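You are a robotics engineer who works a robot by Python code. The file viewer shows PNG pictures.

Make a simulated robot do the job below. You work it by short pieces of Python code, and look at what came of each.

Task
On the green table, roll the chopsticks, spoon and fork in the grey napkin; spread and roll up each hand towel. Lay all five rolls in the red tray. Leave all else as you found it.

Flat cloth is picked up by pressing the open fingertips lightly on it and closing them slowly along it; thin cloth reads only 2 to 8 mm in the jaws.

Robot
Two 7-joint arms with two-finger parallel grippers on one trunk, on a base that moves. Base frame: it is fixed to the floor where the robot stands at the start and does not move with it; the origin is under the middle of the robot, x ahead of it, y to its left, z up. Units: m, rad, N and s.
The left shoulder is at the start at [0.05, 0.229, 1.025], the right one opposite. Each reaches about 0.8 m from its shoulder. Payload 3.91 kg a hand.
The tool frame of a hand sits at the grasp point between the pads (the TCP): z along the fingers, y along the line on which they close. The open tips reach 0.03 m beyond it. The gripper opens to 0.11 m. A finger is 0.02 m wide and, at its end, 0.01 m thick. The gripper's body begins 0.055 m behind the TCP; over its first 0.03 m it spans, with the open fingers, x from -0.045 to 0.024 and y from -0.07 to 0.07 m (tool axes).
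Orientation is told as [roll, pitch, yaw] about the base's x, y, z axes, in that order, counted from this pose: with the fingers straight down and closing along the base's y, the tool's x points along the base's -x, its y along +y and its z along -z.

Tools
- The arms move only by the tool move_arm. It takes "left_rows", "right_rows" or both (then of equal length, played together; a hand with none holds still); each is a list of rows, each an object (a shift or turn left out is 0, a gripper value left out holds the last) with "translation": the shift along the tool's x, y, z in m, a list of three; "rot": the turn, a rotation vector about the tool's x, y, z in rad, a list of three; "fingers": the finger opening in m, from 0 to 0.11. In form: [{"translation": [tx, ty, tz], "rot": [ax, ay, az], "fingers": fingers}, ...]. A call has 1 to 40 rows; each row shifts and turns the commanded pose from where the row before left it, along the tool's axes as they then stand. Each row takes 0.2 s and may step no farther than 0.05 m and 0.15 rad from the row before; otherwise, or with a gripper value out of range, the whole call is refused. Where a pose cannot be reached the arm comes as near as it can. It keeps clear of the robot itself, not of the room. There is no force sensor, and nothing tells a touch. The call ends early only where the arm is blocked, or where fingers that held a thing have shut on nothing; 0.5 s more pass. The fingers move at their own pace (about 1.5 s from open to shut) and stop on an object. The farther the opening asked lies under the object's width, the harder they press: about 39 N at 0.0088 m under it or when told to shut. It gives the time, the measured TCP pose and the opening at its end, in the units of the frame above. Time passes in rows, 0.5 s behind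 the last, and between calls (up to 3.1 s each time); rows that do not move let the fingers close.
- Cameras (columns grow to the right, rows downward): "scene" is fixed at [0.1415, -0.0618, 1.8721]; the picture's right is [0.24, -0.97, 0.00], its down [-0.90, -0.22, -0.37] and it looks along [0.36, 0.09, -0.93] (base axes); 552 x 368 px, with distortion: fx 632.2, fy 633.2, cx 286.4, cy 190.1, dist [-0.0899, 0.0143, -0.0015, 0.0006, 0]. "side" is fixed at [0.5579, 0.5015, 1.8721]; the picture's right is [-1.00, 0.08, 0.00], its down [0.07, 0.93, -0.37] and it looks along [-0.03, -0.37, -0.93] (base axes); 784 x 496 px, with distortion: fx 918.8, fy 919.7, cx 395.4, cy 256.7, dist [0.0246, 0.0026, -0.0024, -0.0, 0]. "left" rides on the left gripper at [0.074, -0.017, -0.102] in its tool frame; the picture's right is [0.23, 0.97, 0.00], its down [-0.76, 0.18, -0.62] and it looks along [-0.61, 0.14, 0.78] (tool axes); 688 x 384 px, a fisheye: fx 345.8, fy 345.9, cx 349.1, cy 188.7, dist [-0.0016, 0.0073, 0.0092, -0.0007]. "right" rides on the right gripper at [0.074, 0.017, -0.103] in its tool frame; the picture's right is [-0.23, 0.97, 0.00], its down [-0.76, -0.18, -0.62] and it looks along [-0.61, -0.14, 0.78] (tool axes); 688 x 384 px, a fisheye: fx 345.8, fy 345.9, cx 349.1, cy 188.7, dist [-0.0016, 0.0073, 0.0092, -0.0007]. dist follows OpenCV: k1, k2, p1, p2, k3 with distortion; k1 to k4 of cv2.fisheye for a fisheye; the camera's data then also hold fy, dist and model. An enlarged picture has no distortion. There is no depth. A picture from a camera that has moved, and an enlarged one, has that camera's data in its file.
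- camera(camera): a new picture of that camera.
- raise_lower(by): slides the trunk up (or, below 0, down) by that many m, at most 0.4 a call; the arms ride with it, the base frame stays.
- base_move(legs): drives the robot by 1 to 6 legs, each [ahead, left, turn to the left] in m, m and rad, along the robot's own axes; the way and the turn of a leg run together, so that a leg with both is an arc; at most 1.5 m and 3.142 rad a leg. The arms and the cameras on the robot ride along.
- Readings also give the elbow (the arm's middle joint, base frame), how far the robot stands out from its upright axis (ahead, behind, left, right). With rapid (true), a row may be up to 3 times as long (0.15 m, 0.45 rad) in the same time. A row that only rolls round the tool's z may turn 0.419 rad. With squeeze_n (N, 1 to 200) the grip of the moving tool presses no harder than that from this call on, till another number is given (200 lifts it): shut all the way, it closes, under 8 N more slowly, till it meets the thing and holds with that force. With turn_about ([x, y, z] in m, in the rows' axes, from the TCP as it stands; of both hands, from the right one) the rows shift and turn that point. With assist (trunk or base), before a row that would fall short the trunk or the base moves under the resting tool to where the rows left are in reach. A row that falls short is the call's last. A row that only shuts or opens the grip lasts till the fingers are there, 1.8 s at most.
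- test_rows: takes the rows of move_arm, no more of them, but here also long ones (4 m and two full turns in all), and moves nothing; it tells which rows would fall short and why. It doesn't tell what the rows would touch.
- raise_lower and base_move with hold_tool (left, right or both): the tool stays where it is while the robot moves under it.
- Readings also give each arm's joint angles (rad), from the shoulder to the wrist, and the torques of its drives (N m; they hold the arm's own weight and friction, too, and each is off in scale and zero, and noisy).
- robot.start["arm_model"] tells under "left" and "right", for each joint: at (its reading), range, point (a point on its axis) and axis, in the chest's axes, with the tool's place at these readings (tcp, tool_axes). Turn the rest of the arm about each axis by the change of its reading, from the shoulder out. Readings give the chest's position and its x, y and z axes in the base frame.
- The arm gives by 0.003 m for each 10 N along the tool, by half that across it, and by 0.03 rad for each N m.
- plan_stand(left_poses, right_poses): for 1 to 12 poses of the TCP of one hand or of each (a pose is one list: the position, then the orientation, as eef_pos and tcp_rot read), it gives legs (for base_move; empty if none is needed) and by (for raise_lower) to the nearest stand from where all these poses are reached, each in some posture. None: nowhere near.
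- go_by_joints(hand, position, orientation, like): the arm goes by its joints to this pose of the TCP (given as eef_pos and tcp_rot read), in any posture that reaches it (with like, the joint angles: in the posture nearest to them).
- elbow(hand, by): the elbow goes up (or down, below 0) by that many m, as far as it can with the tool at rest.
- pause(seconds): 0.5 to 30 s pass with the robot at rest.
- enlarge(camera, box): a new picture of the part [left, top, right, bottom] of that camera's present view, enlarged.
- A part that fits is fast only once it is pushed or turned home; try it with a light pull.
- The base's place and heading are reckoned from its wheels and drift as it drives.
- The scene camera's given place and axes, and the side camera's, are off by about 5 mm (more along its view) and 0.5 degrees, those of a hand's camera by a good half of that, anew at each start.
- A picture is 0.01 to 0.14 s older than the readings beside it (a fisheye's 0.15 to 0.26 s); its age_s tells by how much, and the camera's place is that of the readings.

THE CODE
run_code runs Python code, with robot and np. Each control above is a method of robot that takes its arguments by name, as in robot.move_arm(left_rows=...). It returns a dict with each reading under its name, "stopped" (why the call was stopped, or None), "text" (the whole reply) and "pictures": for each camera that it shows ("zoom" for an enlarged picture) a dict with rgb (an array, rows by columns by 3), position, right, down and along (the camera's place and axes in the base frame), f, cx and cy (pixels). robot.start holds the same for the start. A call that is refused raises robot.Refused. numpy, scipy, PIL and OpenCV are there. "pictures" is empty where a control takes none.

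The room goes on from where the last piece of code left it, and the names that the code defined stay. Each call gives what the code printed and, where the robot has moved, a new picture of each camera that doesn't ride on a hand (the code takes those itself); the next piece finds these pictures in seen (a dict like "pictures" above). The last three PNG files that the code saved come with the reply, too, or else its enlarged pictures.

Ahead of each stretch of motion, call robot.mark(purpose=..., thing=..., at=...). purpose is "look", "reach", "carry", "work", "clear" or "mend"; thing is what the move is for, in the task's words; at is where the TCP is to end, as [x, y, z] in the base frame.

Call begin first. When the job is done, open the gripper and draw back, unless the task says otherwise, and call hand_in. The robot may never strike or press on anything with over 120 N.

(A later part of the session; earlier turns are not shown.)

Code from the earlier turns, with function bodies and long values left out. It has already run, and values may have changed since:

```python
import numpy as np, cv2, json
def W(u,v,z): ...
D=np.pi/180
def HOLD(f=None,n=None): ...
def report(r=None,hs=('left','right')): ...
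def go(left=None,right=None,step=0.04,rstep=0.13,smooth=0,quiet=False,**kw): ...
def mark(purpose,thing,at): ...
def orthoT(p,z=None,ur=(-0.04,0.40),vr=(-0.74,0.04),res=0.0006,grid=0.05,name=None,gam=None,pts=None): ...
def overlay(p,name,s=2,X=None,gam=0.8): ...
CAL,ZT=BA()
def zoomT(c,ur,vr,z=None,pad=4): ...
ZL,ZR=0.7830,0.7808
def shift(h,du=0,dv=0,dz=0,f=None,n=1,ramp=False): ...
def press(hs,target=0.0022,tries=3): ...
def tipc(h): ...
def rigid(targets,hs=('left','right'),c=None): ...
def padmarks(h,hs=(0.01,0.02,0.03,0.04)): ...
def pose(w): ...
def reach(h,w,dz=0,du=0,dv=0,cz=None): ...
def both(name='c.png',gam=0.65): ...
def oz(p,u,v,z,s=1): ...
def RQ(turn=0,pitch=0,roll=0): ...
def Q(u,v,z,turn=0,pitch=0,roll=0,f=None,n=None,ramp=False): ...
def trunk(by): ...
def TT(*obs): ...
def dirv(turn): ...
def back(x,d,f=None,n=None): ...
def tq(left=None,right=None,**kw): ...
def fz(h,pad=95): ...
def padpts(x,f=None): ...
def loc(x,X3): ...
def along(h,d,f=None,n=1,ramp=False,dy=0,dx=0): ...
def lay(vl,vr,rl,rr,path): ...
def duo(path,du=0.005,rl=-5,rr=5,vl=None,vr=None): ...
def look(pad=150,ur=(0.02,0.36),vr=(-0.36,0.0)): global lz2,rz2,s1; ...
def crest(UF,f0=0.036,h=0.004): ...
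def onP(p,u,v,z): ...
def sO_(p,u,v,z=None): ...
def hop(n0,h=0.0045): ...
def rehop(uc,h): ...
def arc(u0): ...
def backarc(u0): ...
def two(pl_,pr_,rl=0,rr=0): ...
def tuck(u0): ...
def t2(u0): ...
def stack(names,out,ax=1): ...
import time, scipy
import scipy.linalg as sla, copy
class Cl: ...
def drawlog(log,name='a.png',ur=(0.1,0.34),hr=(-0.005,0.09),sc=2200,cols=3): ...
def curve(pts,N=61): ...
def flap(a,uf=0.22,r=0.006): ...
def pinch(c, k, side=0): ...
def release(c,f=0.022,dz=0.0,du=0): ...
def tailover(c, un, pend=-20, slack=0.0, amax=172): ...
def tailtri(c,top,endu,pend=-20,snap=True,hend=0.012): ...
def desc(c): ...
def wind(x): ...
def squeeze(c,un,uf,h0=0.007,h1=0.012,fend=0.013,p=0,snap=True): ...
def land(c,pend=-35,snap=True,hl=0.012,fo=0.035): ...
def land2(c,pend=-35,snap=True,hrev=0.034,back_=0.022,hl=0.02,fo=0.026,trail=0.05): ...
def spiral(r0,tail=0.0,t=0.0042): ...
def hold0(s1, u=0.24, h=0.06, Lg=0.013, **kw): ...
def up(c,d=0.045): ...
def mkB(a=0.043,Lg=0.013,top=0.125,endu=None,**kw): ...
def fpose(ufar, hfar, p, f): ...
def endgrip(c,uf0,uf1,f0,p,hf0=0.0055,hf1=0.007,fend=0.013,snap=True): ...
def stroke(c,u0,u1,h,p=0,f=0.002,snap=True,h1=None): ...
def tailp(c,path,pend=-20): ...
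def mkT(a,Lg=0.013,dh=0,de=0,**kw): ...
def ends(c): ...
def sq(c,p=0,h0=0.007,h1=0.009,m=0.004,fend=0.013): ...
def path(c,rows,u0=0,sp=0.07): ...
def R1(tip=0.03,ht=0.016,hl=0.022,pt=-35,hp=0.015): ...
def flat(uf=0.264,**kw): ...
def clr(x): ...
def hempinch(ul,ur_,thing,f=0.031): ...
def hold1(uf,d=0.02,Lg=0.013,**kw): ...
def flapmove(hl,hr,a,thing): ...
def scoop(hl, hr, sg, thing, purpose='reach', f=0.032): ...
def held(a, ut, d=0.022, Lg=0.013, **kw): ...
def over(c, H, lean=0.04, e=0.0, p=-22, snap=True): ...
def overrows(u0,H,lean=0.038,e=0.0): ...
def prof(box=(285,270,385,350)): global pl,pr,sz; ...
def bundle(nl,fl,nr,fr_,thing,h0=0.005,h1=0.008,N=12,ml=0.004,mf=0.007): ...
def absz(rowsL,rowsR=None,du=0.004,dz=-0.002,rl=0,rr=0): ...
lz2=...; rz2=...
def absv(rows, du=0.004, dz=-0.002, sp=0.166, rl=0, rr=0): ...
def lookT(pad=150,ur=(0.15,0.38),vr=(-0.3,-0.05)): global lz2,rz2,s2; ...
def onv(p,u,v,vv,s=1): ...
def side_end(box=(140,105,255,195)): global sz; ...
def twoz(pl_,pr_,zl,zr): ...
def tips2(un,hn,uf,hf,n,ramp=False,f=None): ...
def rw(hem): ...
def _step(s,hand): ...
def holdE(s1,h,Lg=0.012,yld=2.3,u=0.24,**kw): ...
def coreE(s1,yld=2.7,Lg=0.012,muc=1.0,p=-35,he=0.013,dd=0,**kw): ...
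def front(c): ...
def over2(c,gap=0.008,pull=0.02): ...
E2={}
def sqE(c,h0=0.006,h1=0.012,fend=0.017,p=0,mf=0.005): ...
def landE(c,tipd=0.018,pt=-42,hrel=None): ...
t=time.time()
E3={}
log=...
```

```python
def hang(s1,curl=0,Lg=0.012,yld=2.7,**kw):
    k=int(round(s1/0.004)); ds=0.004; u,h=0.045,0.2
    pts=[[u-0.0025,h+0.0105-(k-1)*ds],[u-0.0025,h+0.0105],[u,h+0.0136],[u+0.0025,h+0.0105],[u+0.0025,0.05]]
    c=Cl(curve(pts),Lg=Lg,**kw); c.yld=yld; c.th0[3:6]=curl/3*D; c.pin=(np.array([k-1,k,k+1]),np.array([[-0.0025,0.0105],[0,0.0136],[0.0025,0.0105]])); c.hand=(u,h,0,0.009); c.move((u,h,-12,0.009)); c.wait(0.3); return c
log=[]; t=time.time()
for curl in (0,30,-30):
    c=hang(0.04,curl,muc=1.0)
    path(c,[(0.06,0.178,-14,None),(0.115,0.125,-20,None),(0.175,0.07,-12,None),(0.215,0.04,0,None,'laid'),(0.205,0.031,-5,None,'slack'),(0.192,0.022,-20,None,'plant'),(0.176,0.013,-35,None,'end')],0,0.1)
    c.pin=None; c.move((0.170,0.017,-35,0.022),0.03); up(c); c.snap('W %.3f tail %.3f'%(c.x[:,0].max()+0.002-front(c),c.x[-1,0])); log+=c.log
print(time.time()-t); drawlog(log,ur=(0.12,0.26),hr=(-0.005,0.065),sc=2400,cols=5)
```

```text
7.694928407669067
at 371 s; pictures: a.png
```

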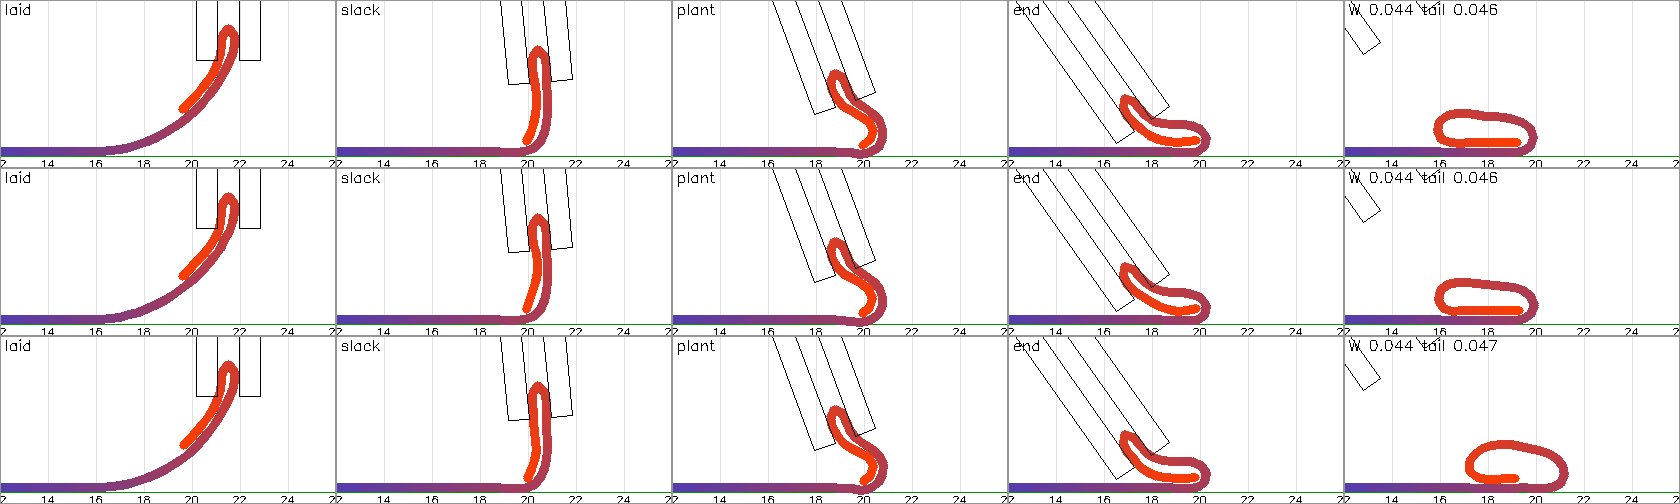

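```python
print('L',[oz(lz2,*p,ZL+0.004,1.2).tolist() for p in ((248,99),(232,220),(214,340),(195,500))])
print('R',[oz(rz2,*p,ZR+0.004,1.2).tolist() for p in ((120,195),(180,325),(232,442))])
VL,VR=-0.080,-0.249
hl_=oz(lz2,232,220,ZL+0.004,1.2)[0]; hr_=oz(rz2,180,325,ZR+0.004,1.2)[0]
def flatpinch(ul,ur_,thing,f=0.031,N=30):
    L,Rr=two([(ul,0.016,0.1,f,2),(ul,0.0003,0.1,f,2)],[(ur_,0.016,0.4,f,2),(ur_,-0.0003,0.4,f,2)])
    mark('reach',thing,L[-1]); go(L,Rr,quiet=True,squeeze_n=200)
    go([HOLD(0.0,1)],[HOLD(0.0,1)],squeeze_n=N)
flatpinch(hl_+0.040,hr_+0.040,'white hand towel',N=22); look(150,ur=(0.0,0.3))
```

```text
L [[0.048, -0.0422, 0.787], [0.0456, -0.0708, 0.787], [0.042, -0.1069, 0.787], [0.0371, -0.1726, 0.787]]
R [[0.0366, -0.2056, 0.7848], [0.0351, -0.2421, 0.7848], [0.0327, -0.285, 0.7848]]
left tip [ 0.0859 -0.0798  0.7861] err mm [0.3 0.1 2.8] rot err [ 0.005 -0.001 -0.   ] open 0.0038 q [1.96, 0.41, -2.08, 1.92, 1.82, -1.14, -0.21] tq [9.72, -0.21, 2.92, -0.82, -0.02, -0.27, -0.01] elb [0.0105 0.1837 1.128 ]
right tip [ 0.0751 -0.2481  0.7833] err mm [-0.1  0.8  2.8] rot err [ 0.002 -0.005 -0.001] open 0.004 q [1.97, 0.49, -2.1, 2.0, -1.36, 1.14, -0.21] tq [9.01, 0.77, 2.45, 0.04, -0.19, 0.1, -0.24] elb [ 3.000e-04 -5.126e-01  1.125e+00]
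t 374.3 stopped None chest z 1.0249
at 374 s; pictures: scene, side, a.png, b.png, c.png
```

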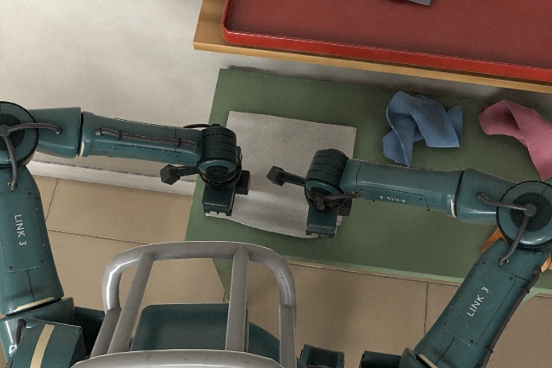

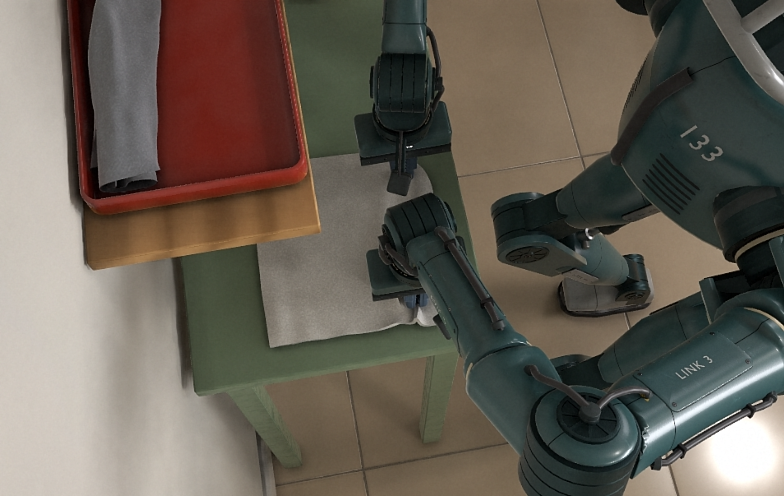

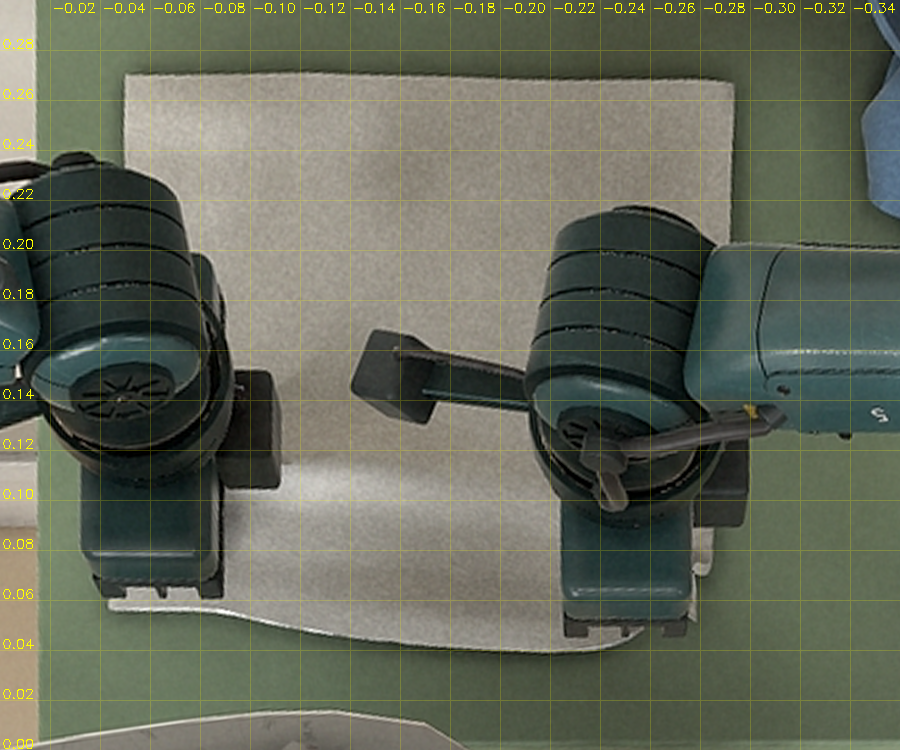

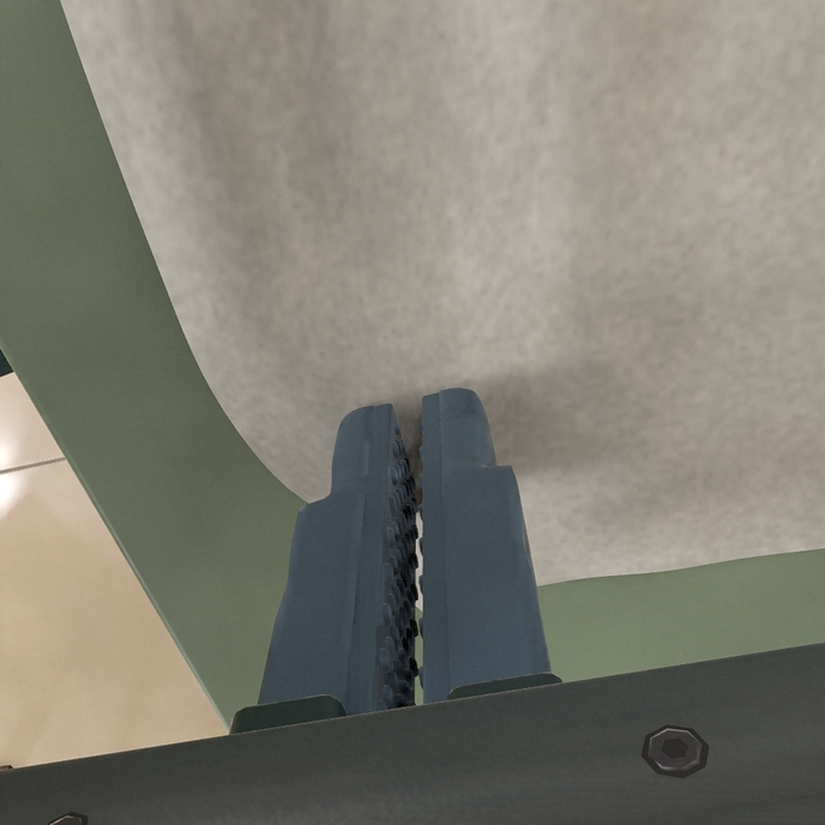

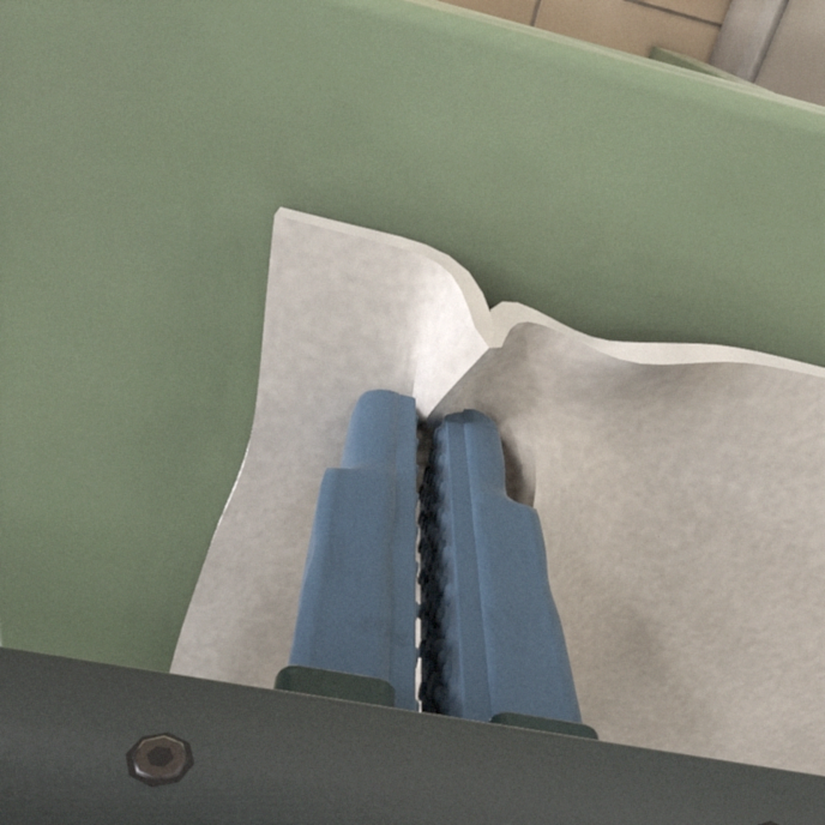

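```python
VL,VR=-0.081,-0.254
L,Rr=duo([(0.078,0.04,-3,None,1),(0.06,0.13,-9,None,3),(0.042,0.215,-12,None,3)],du=0.002,rl=0,rr=0); Rr[0]=Q(0.073,-0.251,ZR+0.04,0,-3,0,n=1)
mark('work','white hand towel',W(0.2,VL,0.85)); go(L,Rr)
prof((380,180,500,340)); s1=zoomT('scene',(-0.02,0.2),(-0.34,0.0),z=0.95); overlay(s1,'c.png',1.6)
```

```text
left tip [ 0.042  -0.0811  0.9974] err mm [ 0.1  0.  -0.5] rot err [-0.002  0.005 -0.004] open 0.0036 q [2.42, 0.51, -1.81, 2.03, 2.11, -1.43, -0.17] tq [9.36, 0.36, 3.98, -3.89, -0.38, -0.48, -0.04] elb [-0.0735  0.2109  1.231 ]
right tip [ 0.044  -0.2537  0.9954] err mm [ 0.1  0.3 -0.3] rot err [0.002 0.004 0.003] open 0.0036 q [2.43, 0.61, -1.83, 2.07, -1.04, 1.44, -0.21] tq [8.27, -0.11, 4.1, -3.72, -0.4, 0.54, -0.27] elb [-0.0848 -0.5425  1.2228]
t 376.2 stopped None chest z 1.025
at 377 s; pictures: scene, side, a.png, b.png, c.png
```

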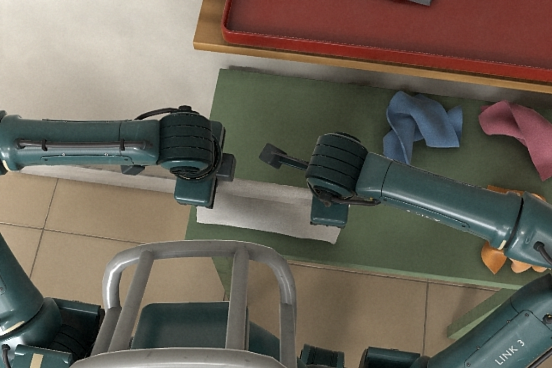

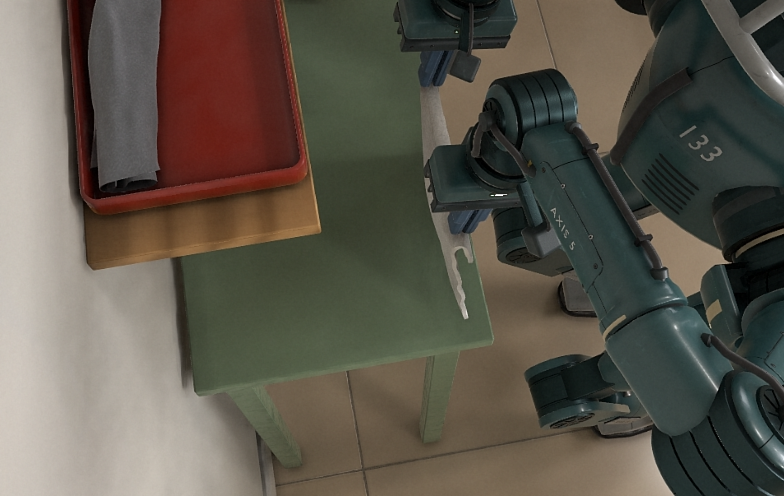

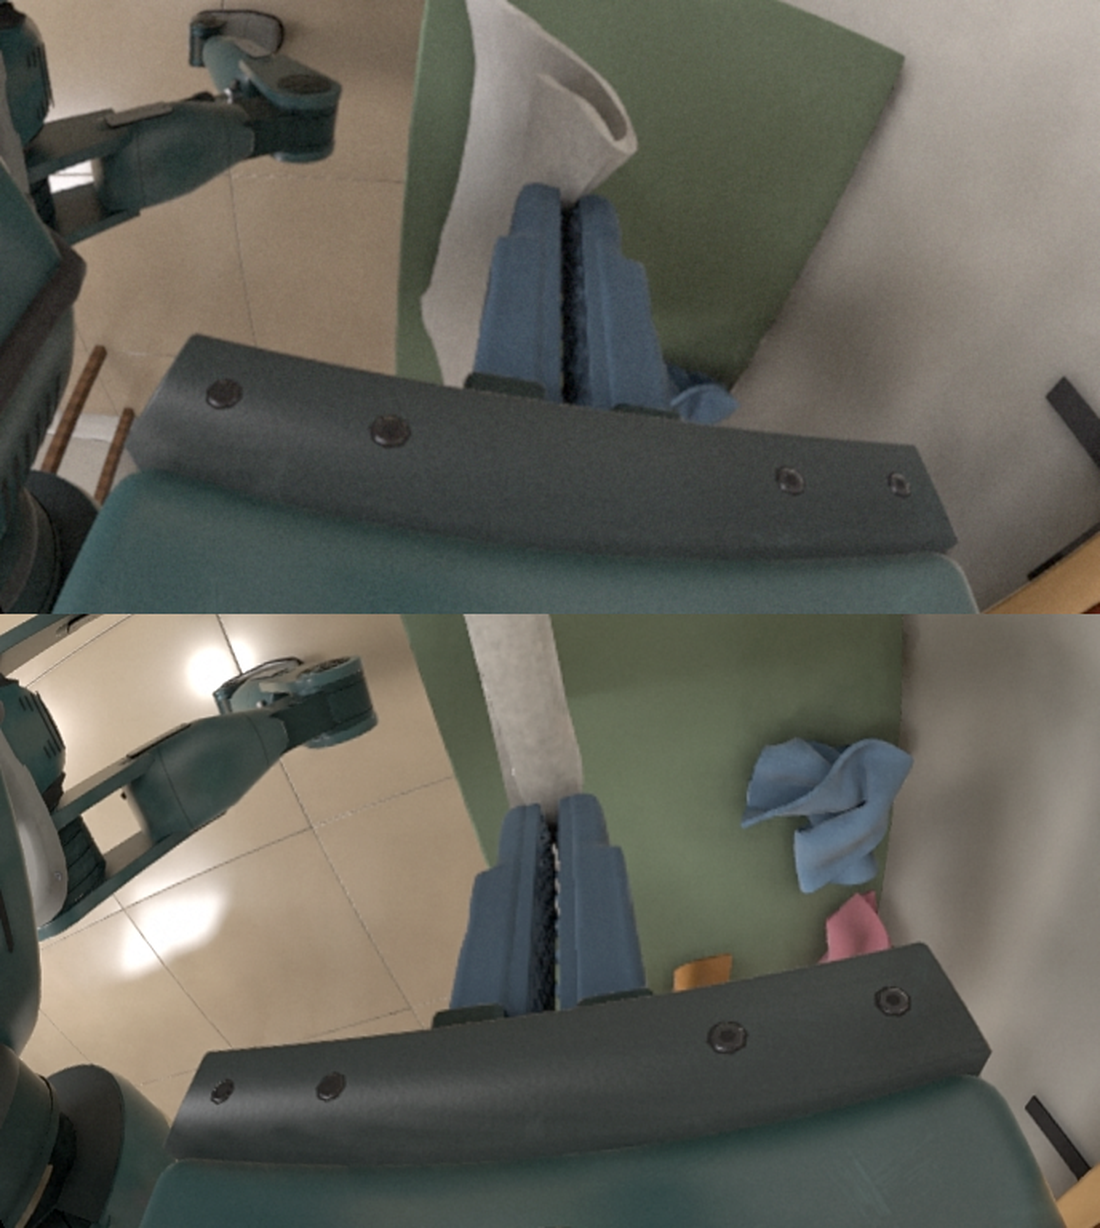

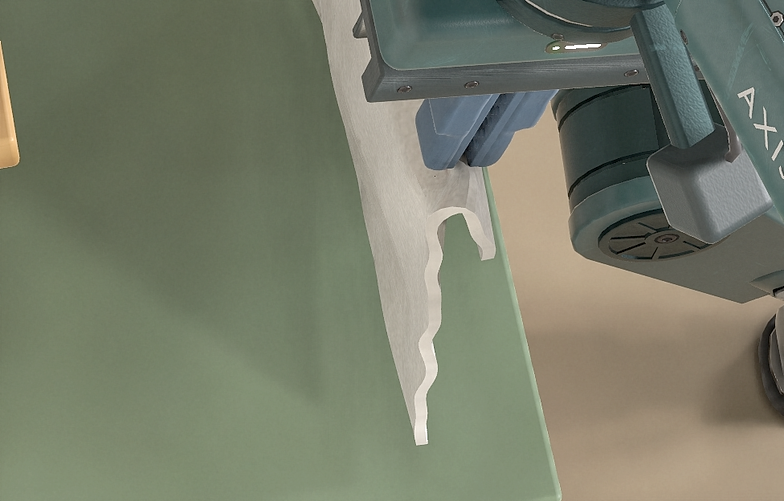

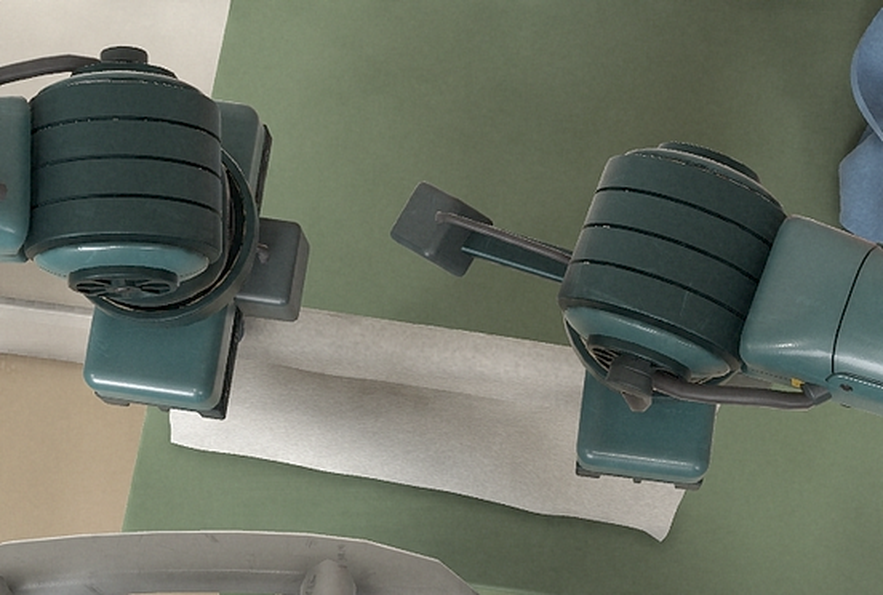

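```python
L,Rr=duo([(0.058,0.19,-14,None,1),(0.118,0.135,-20,None,3),(0.182,0.078,-14,None,3),(0.232,0.05,-6,None,2),(0.218,0.046,-14,None,2)],du=0.003,rl=0,rr=0); print([clr(x) for x in Rr])
mark('work','white hand towel',L[-1]); go(L,Rr,quiet=True)
prof((280,275,400,355)); s1=zoomT('scene',(0.0,0.3),(-0.34,0.0)); orthoT(s1,ZT+0.01,(0.0,0.3),(-0.34,0.0),0.0004,0.02,name='c.png',gam=0.9)
```

```text
[0.133, 0.095, 0.027, 0.025, 0.037]
at 380 s; pictures: scene, side, a.png, b.png, c.png
```

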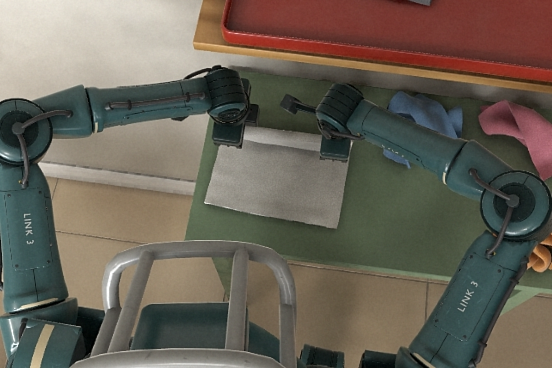

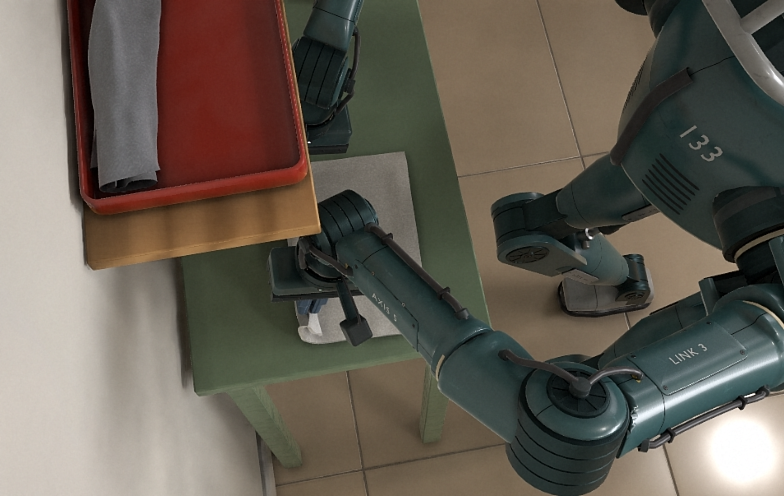

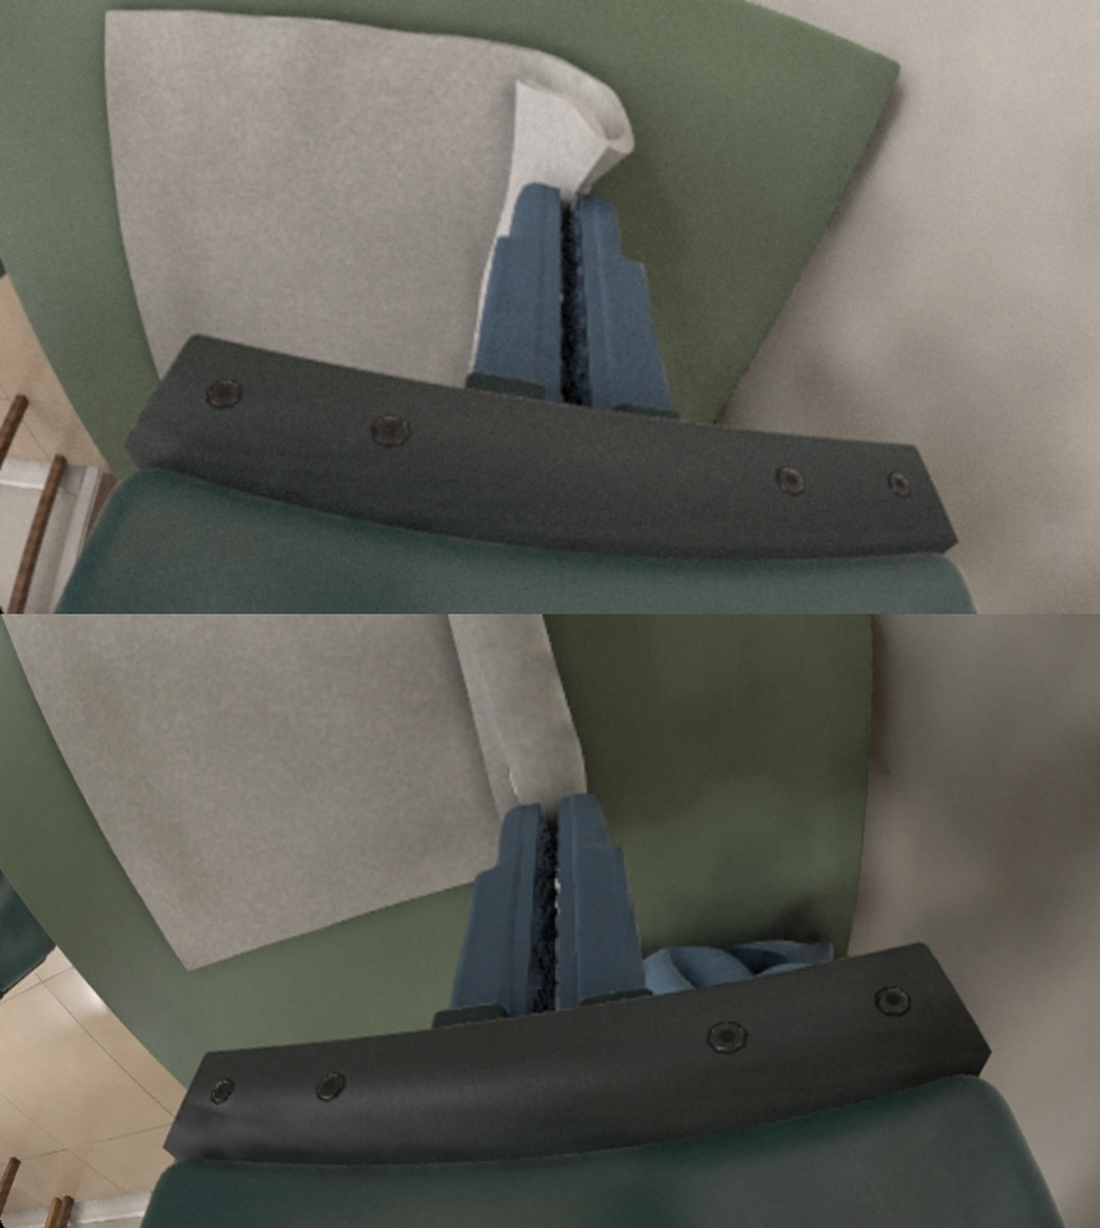

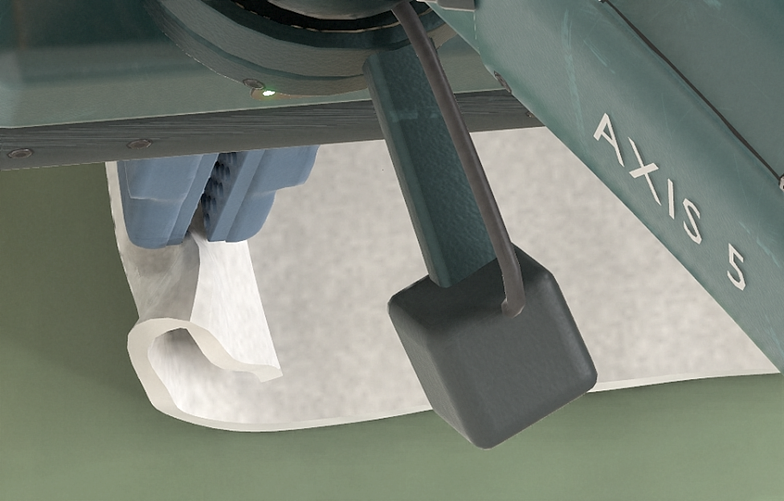

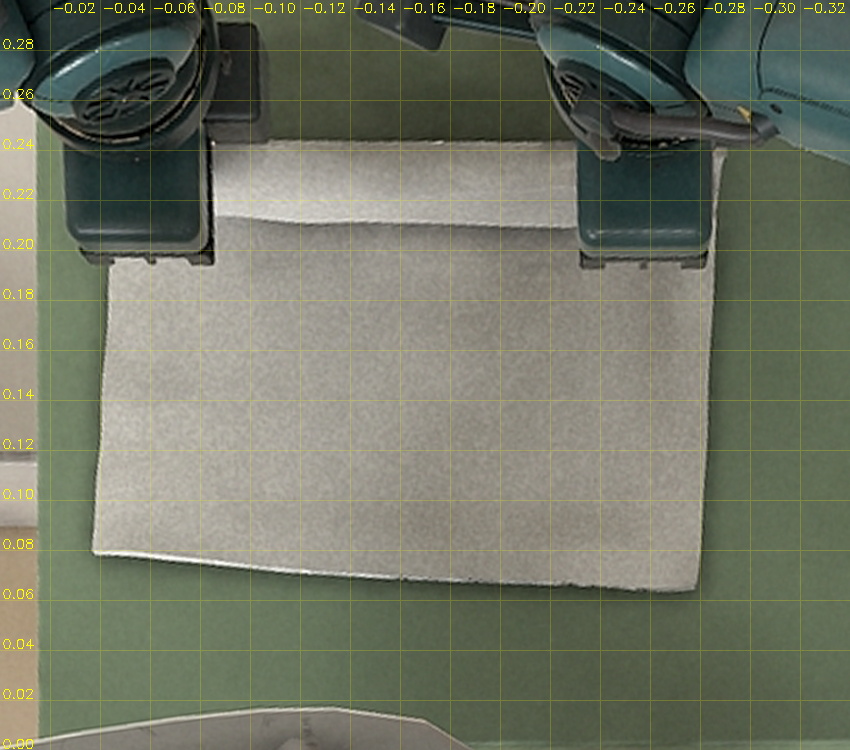

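```python
L,Rr=duo([(0.240,0.032,-10,None,2),(0.226,0.032,-18,None,1),(0.204,0.029,-28,None,2)],du=0.003,rl=0,rr=0)
mark('work','white hand towel',L[-1]); go(L,Rr,quiet=True)
prof((280,275,400,355)); s1=zoomT('scene',(0.0,0.3),(-0.34,0.0)); orthoT(s1,ZT+0.01,(0.0,0.3),(-0.34,0.0),0.0004,0.02,name='c.png',gam=0.9)
```

```text
at 382 s; pictures: scene, side, a.png, b.png, c.png
```

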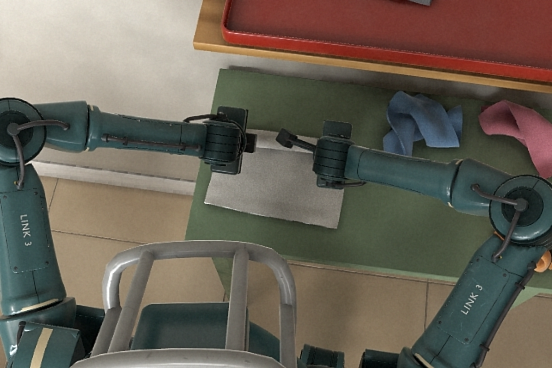

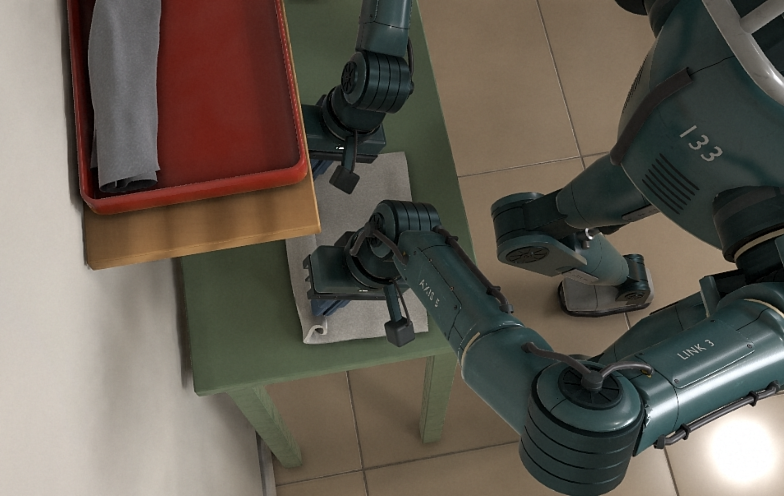

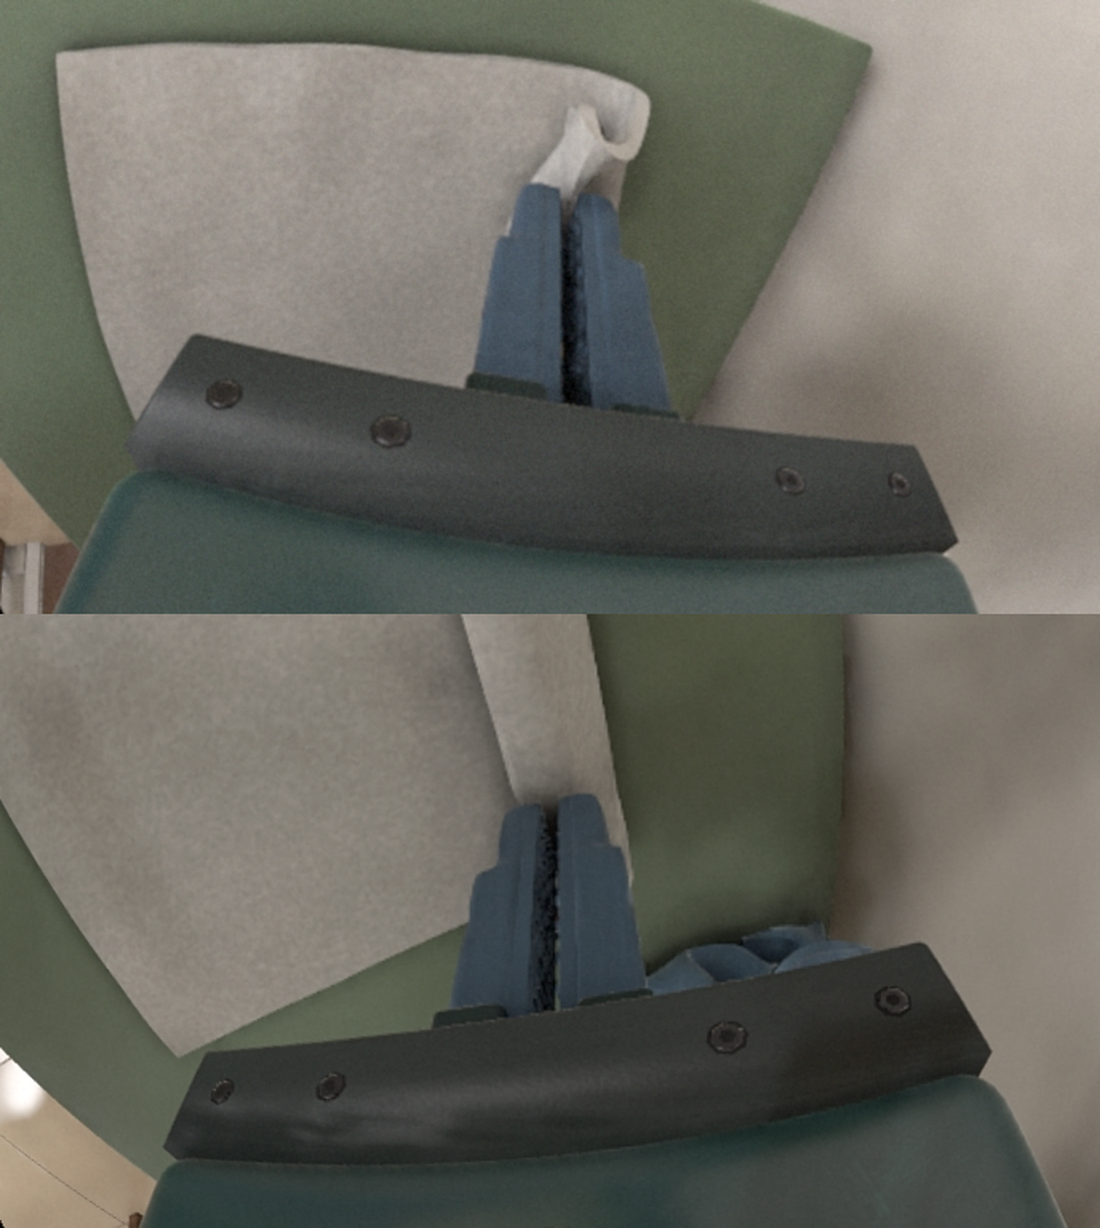

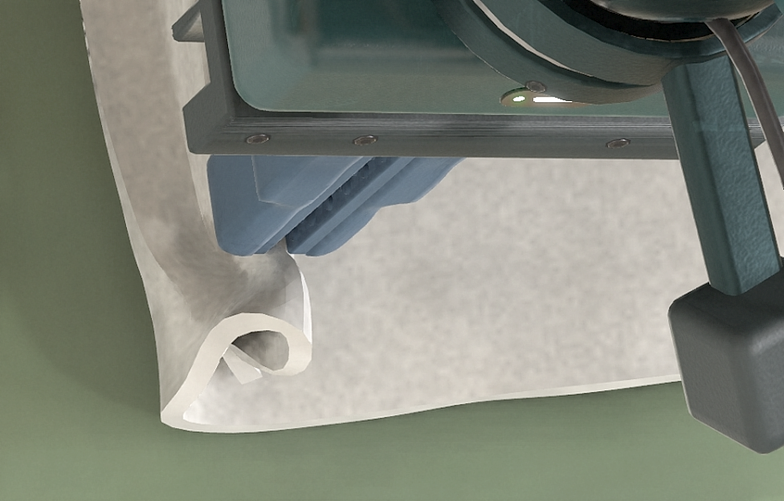

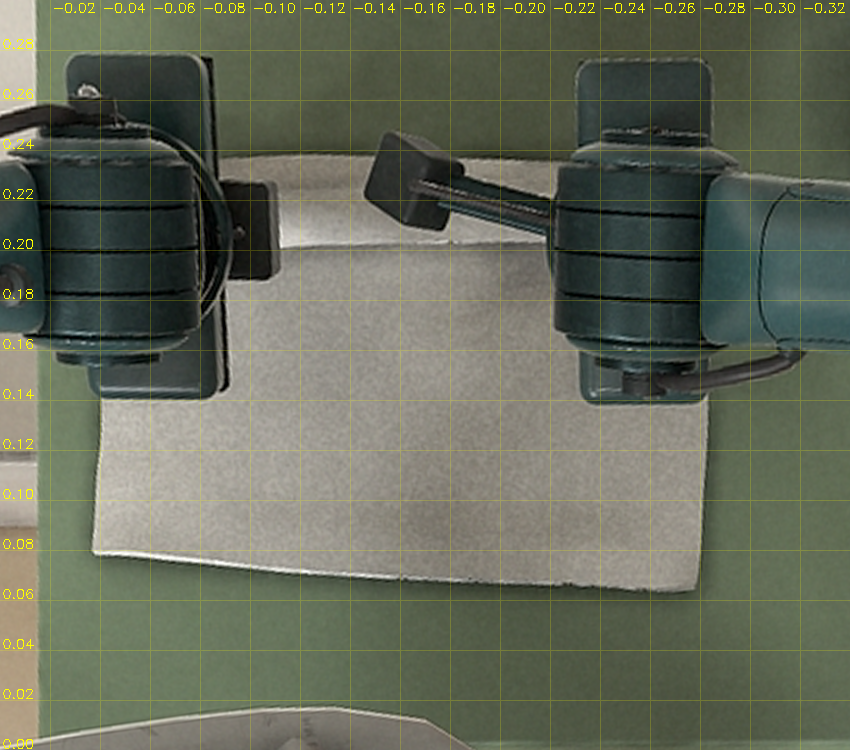

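```python
report()
look(150)
```

```text
left tip [ 0.2042 -0.081   0.8109] err mm [ 0.3  0.1 -1.1] rot err [-0.003  0.003 -0.002] open 0.0034 q [2.04, 0.35, -2.18, 1.86, 1.35, -0.98, 0.01] tq [13.68, 1.75, 4.36, -2.87, -0.36, -0.71, -0.08] elb [0.008  0.1671 1.148 ]
right tip [ 0.2069 -0.2533  0.8078] err mm [-0.1  0.6 -2. ] rot err [0.002 0.002 0.008] open 0.0038 q [2.03, 0.44, -2.2, 1.9, -1.84, 0.98, -0.04] tq [13.24, 1.26, 4.59, -1.93, -0.4, 0.66, -0.34] elb [ 4.0000e-04 -5.0040e-01  1.1408e+00]
t 381.6 stopped None chest z 1.0249
at 382 s; pictures: a.png, b.png, c.png
```

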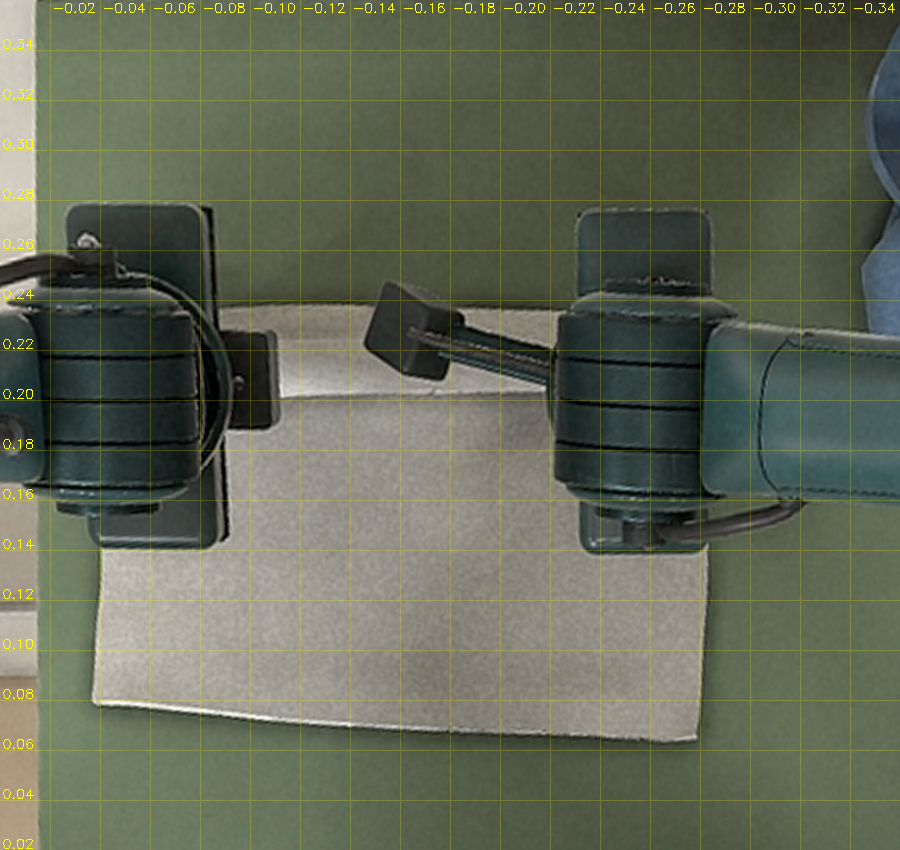

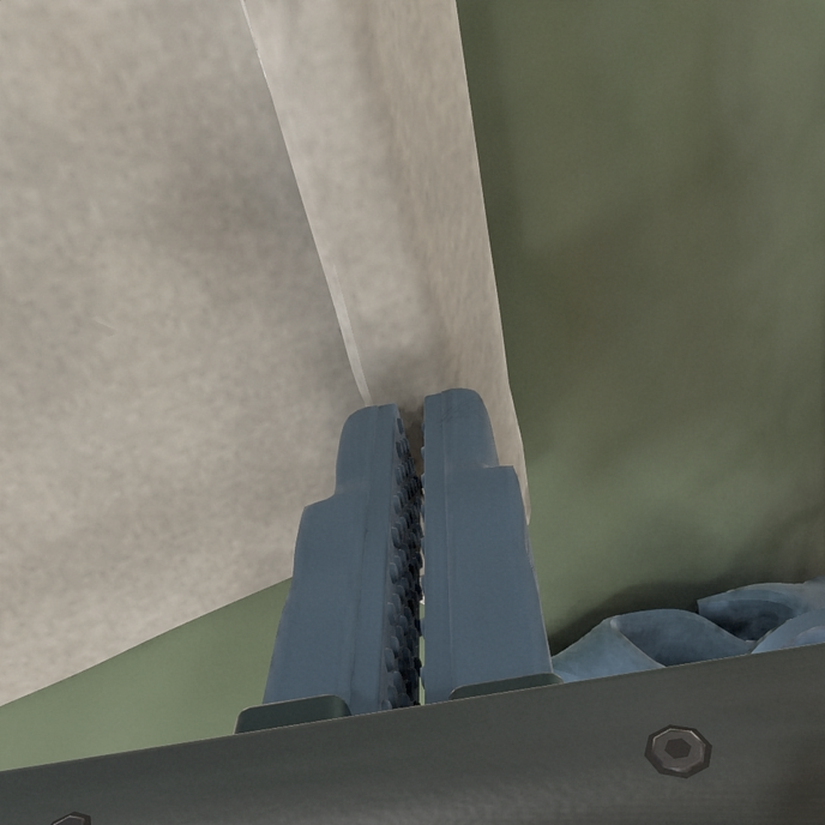

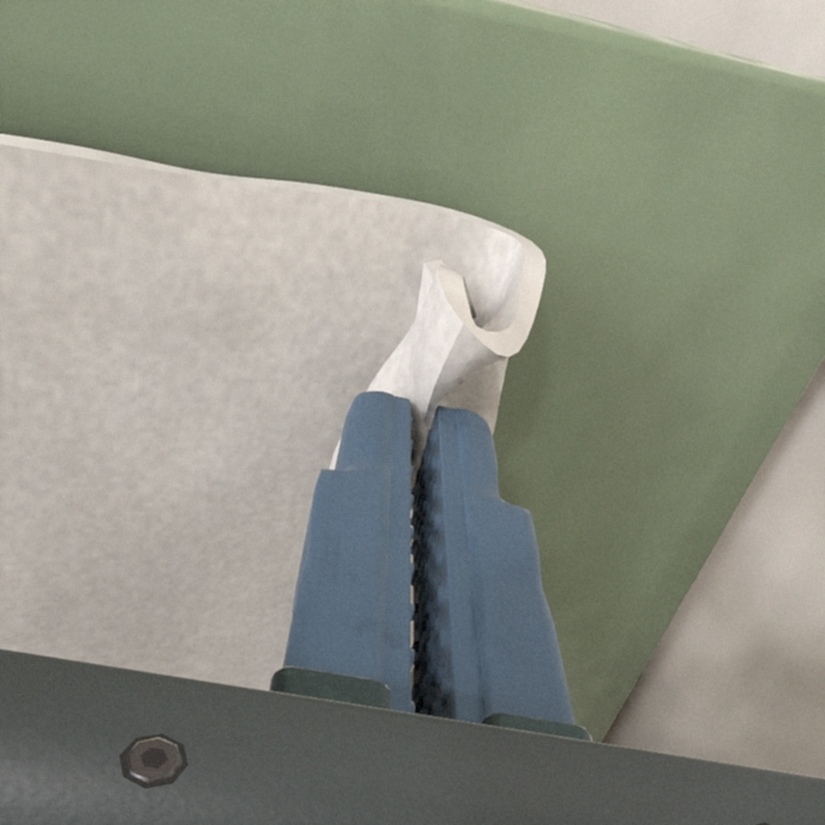

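```python
L,Rr=two([(0.193,0.023,-32,None,1),(0.185,0.015,-35,None,2)],[(0.196,0.023,-32,None,1),(0.188,0.015,-35,None,2)])
mark('work','white hand towel',L[-1]); go(L,Rr,quiet=True); report(); look(150)
```

```text
left tip [ 0.1854 -0.0808  0.7982] err mm [0.4 0.4 0.2] rot err [-0.004  0.001 -0.004] open 0.0038 q [2.02, 0.35, -2.22, 2.01, 1.07, -1.03, 0.28] tq [12.52, 0.82, 3.99, -1.81, -0.1, -0.73, -0.06] elb [0.0099 0.1679 1.1429]
right tip [ 0.1884 -0.2528  0.7953] err mm [ 0.3  1.  -0.6] rot err [ 0.005 -0.003  0.005] open 0.0038 q [1.98, 0.47, -2.2, 2.05, -2.13, 1.05, 0.22] tq [12.06, 1.12, 4.1, -0.76, -0.55, 0.76, -0.2] elb [ 0.0029 -0.5076  1.1261]
t 382.6 stopped None chest z 1.025
at 383 s; pictures: scene, side, a.png, b.png, c.png
```

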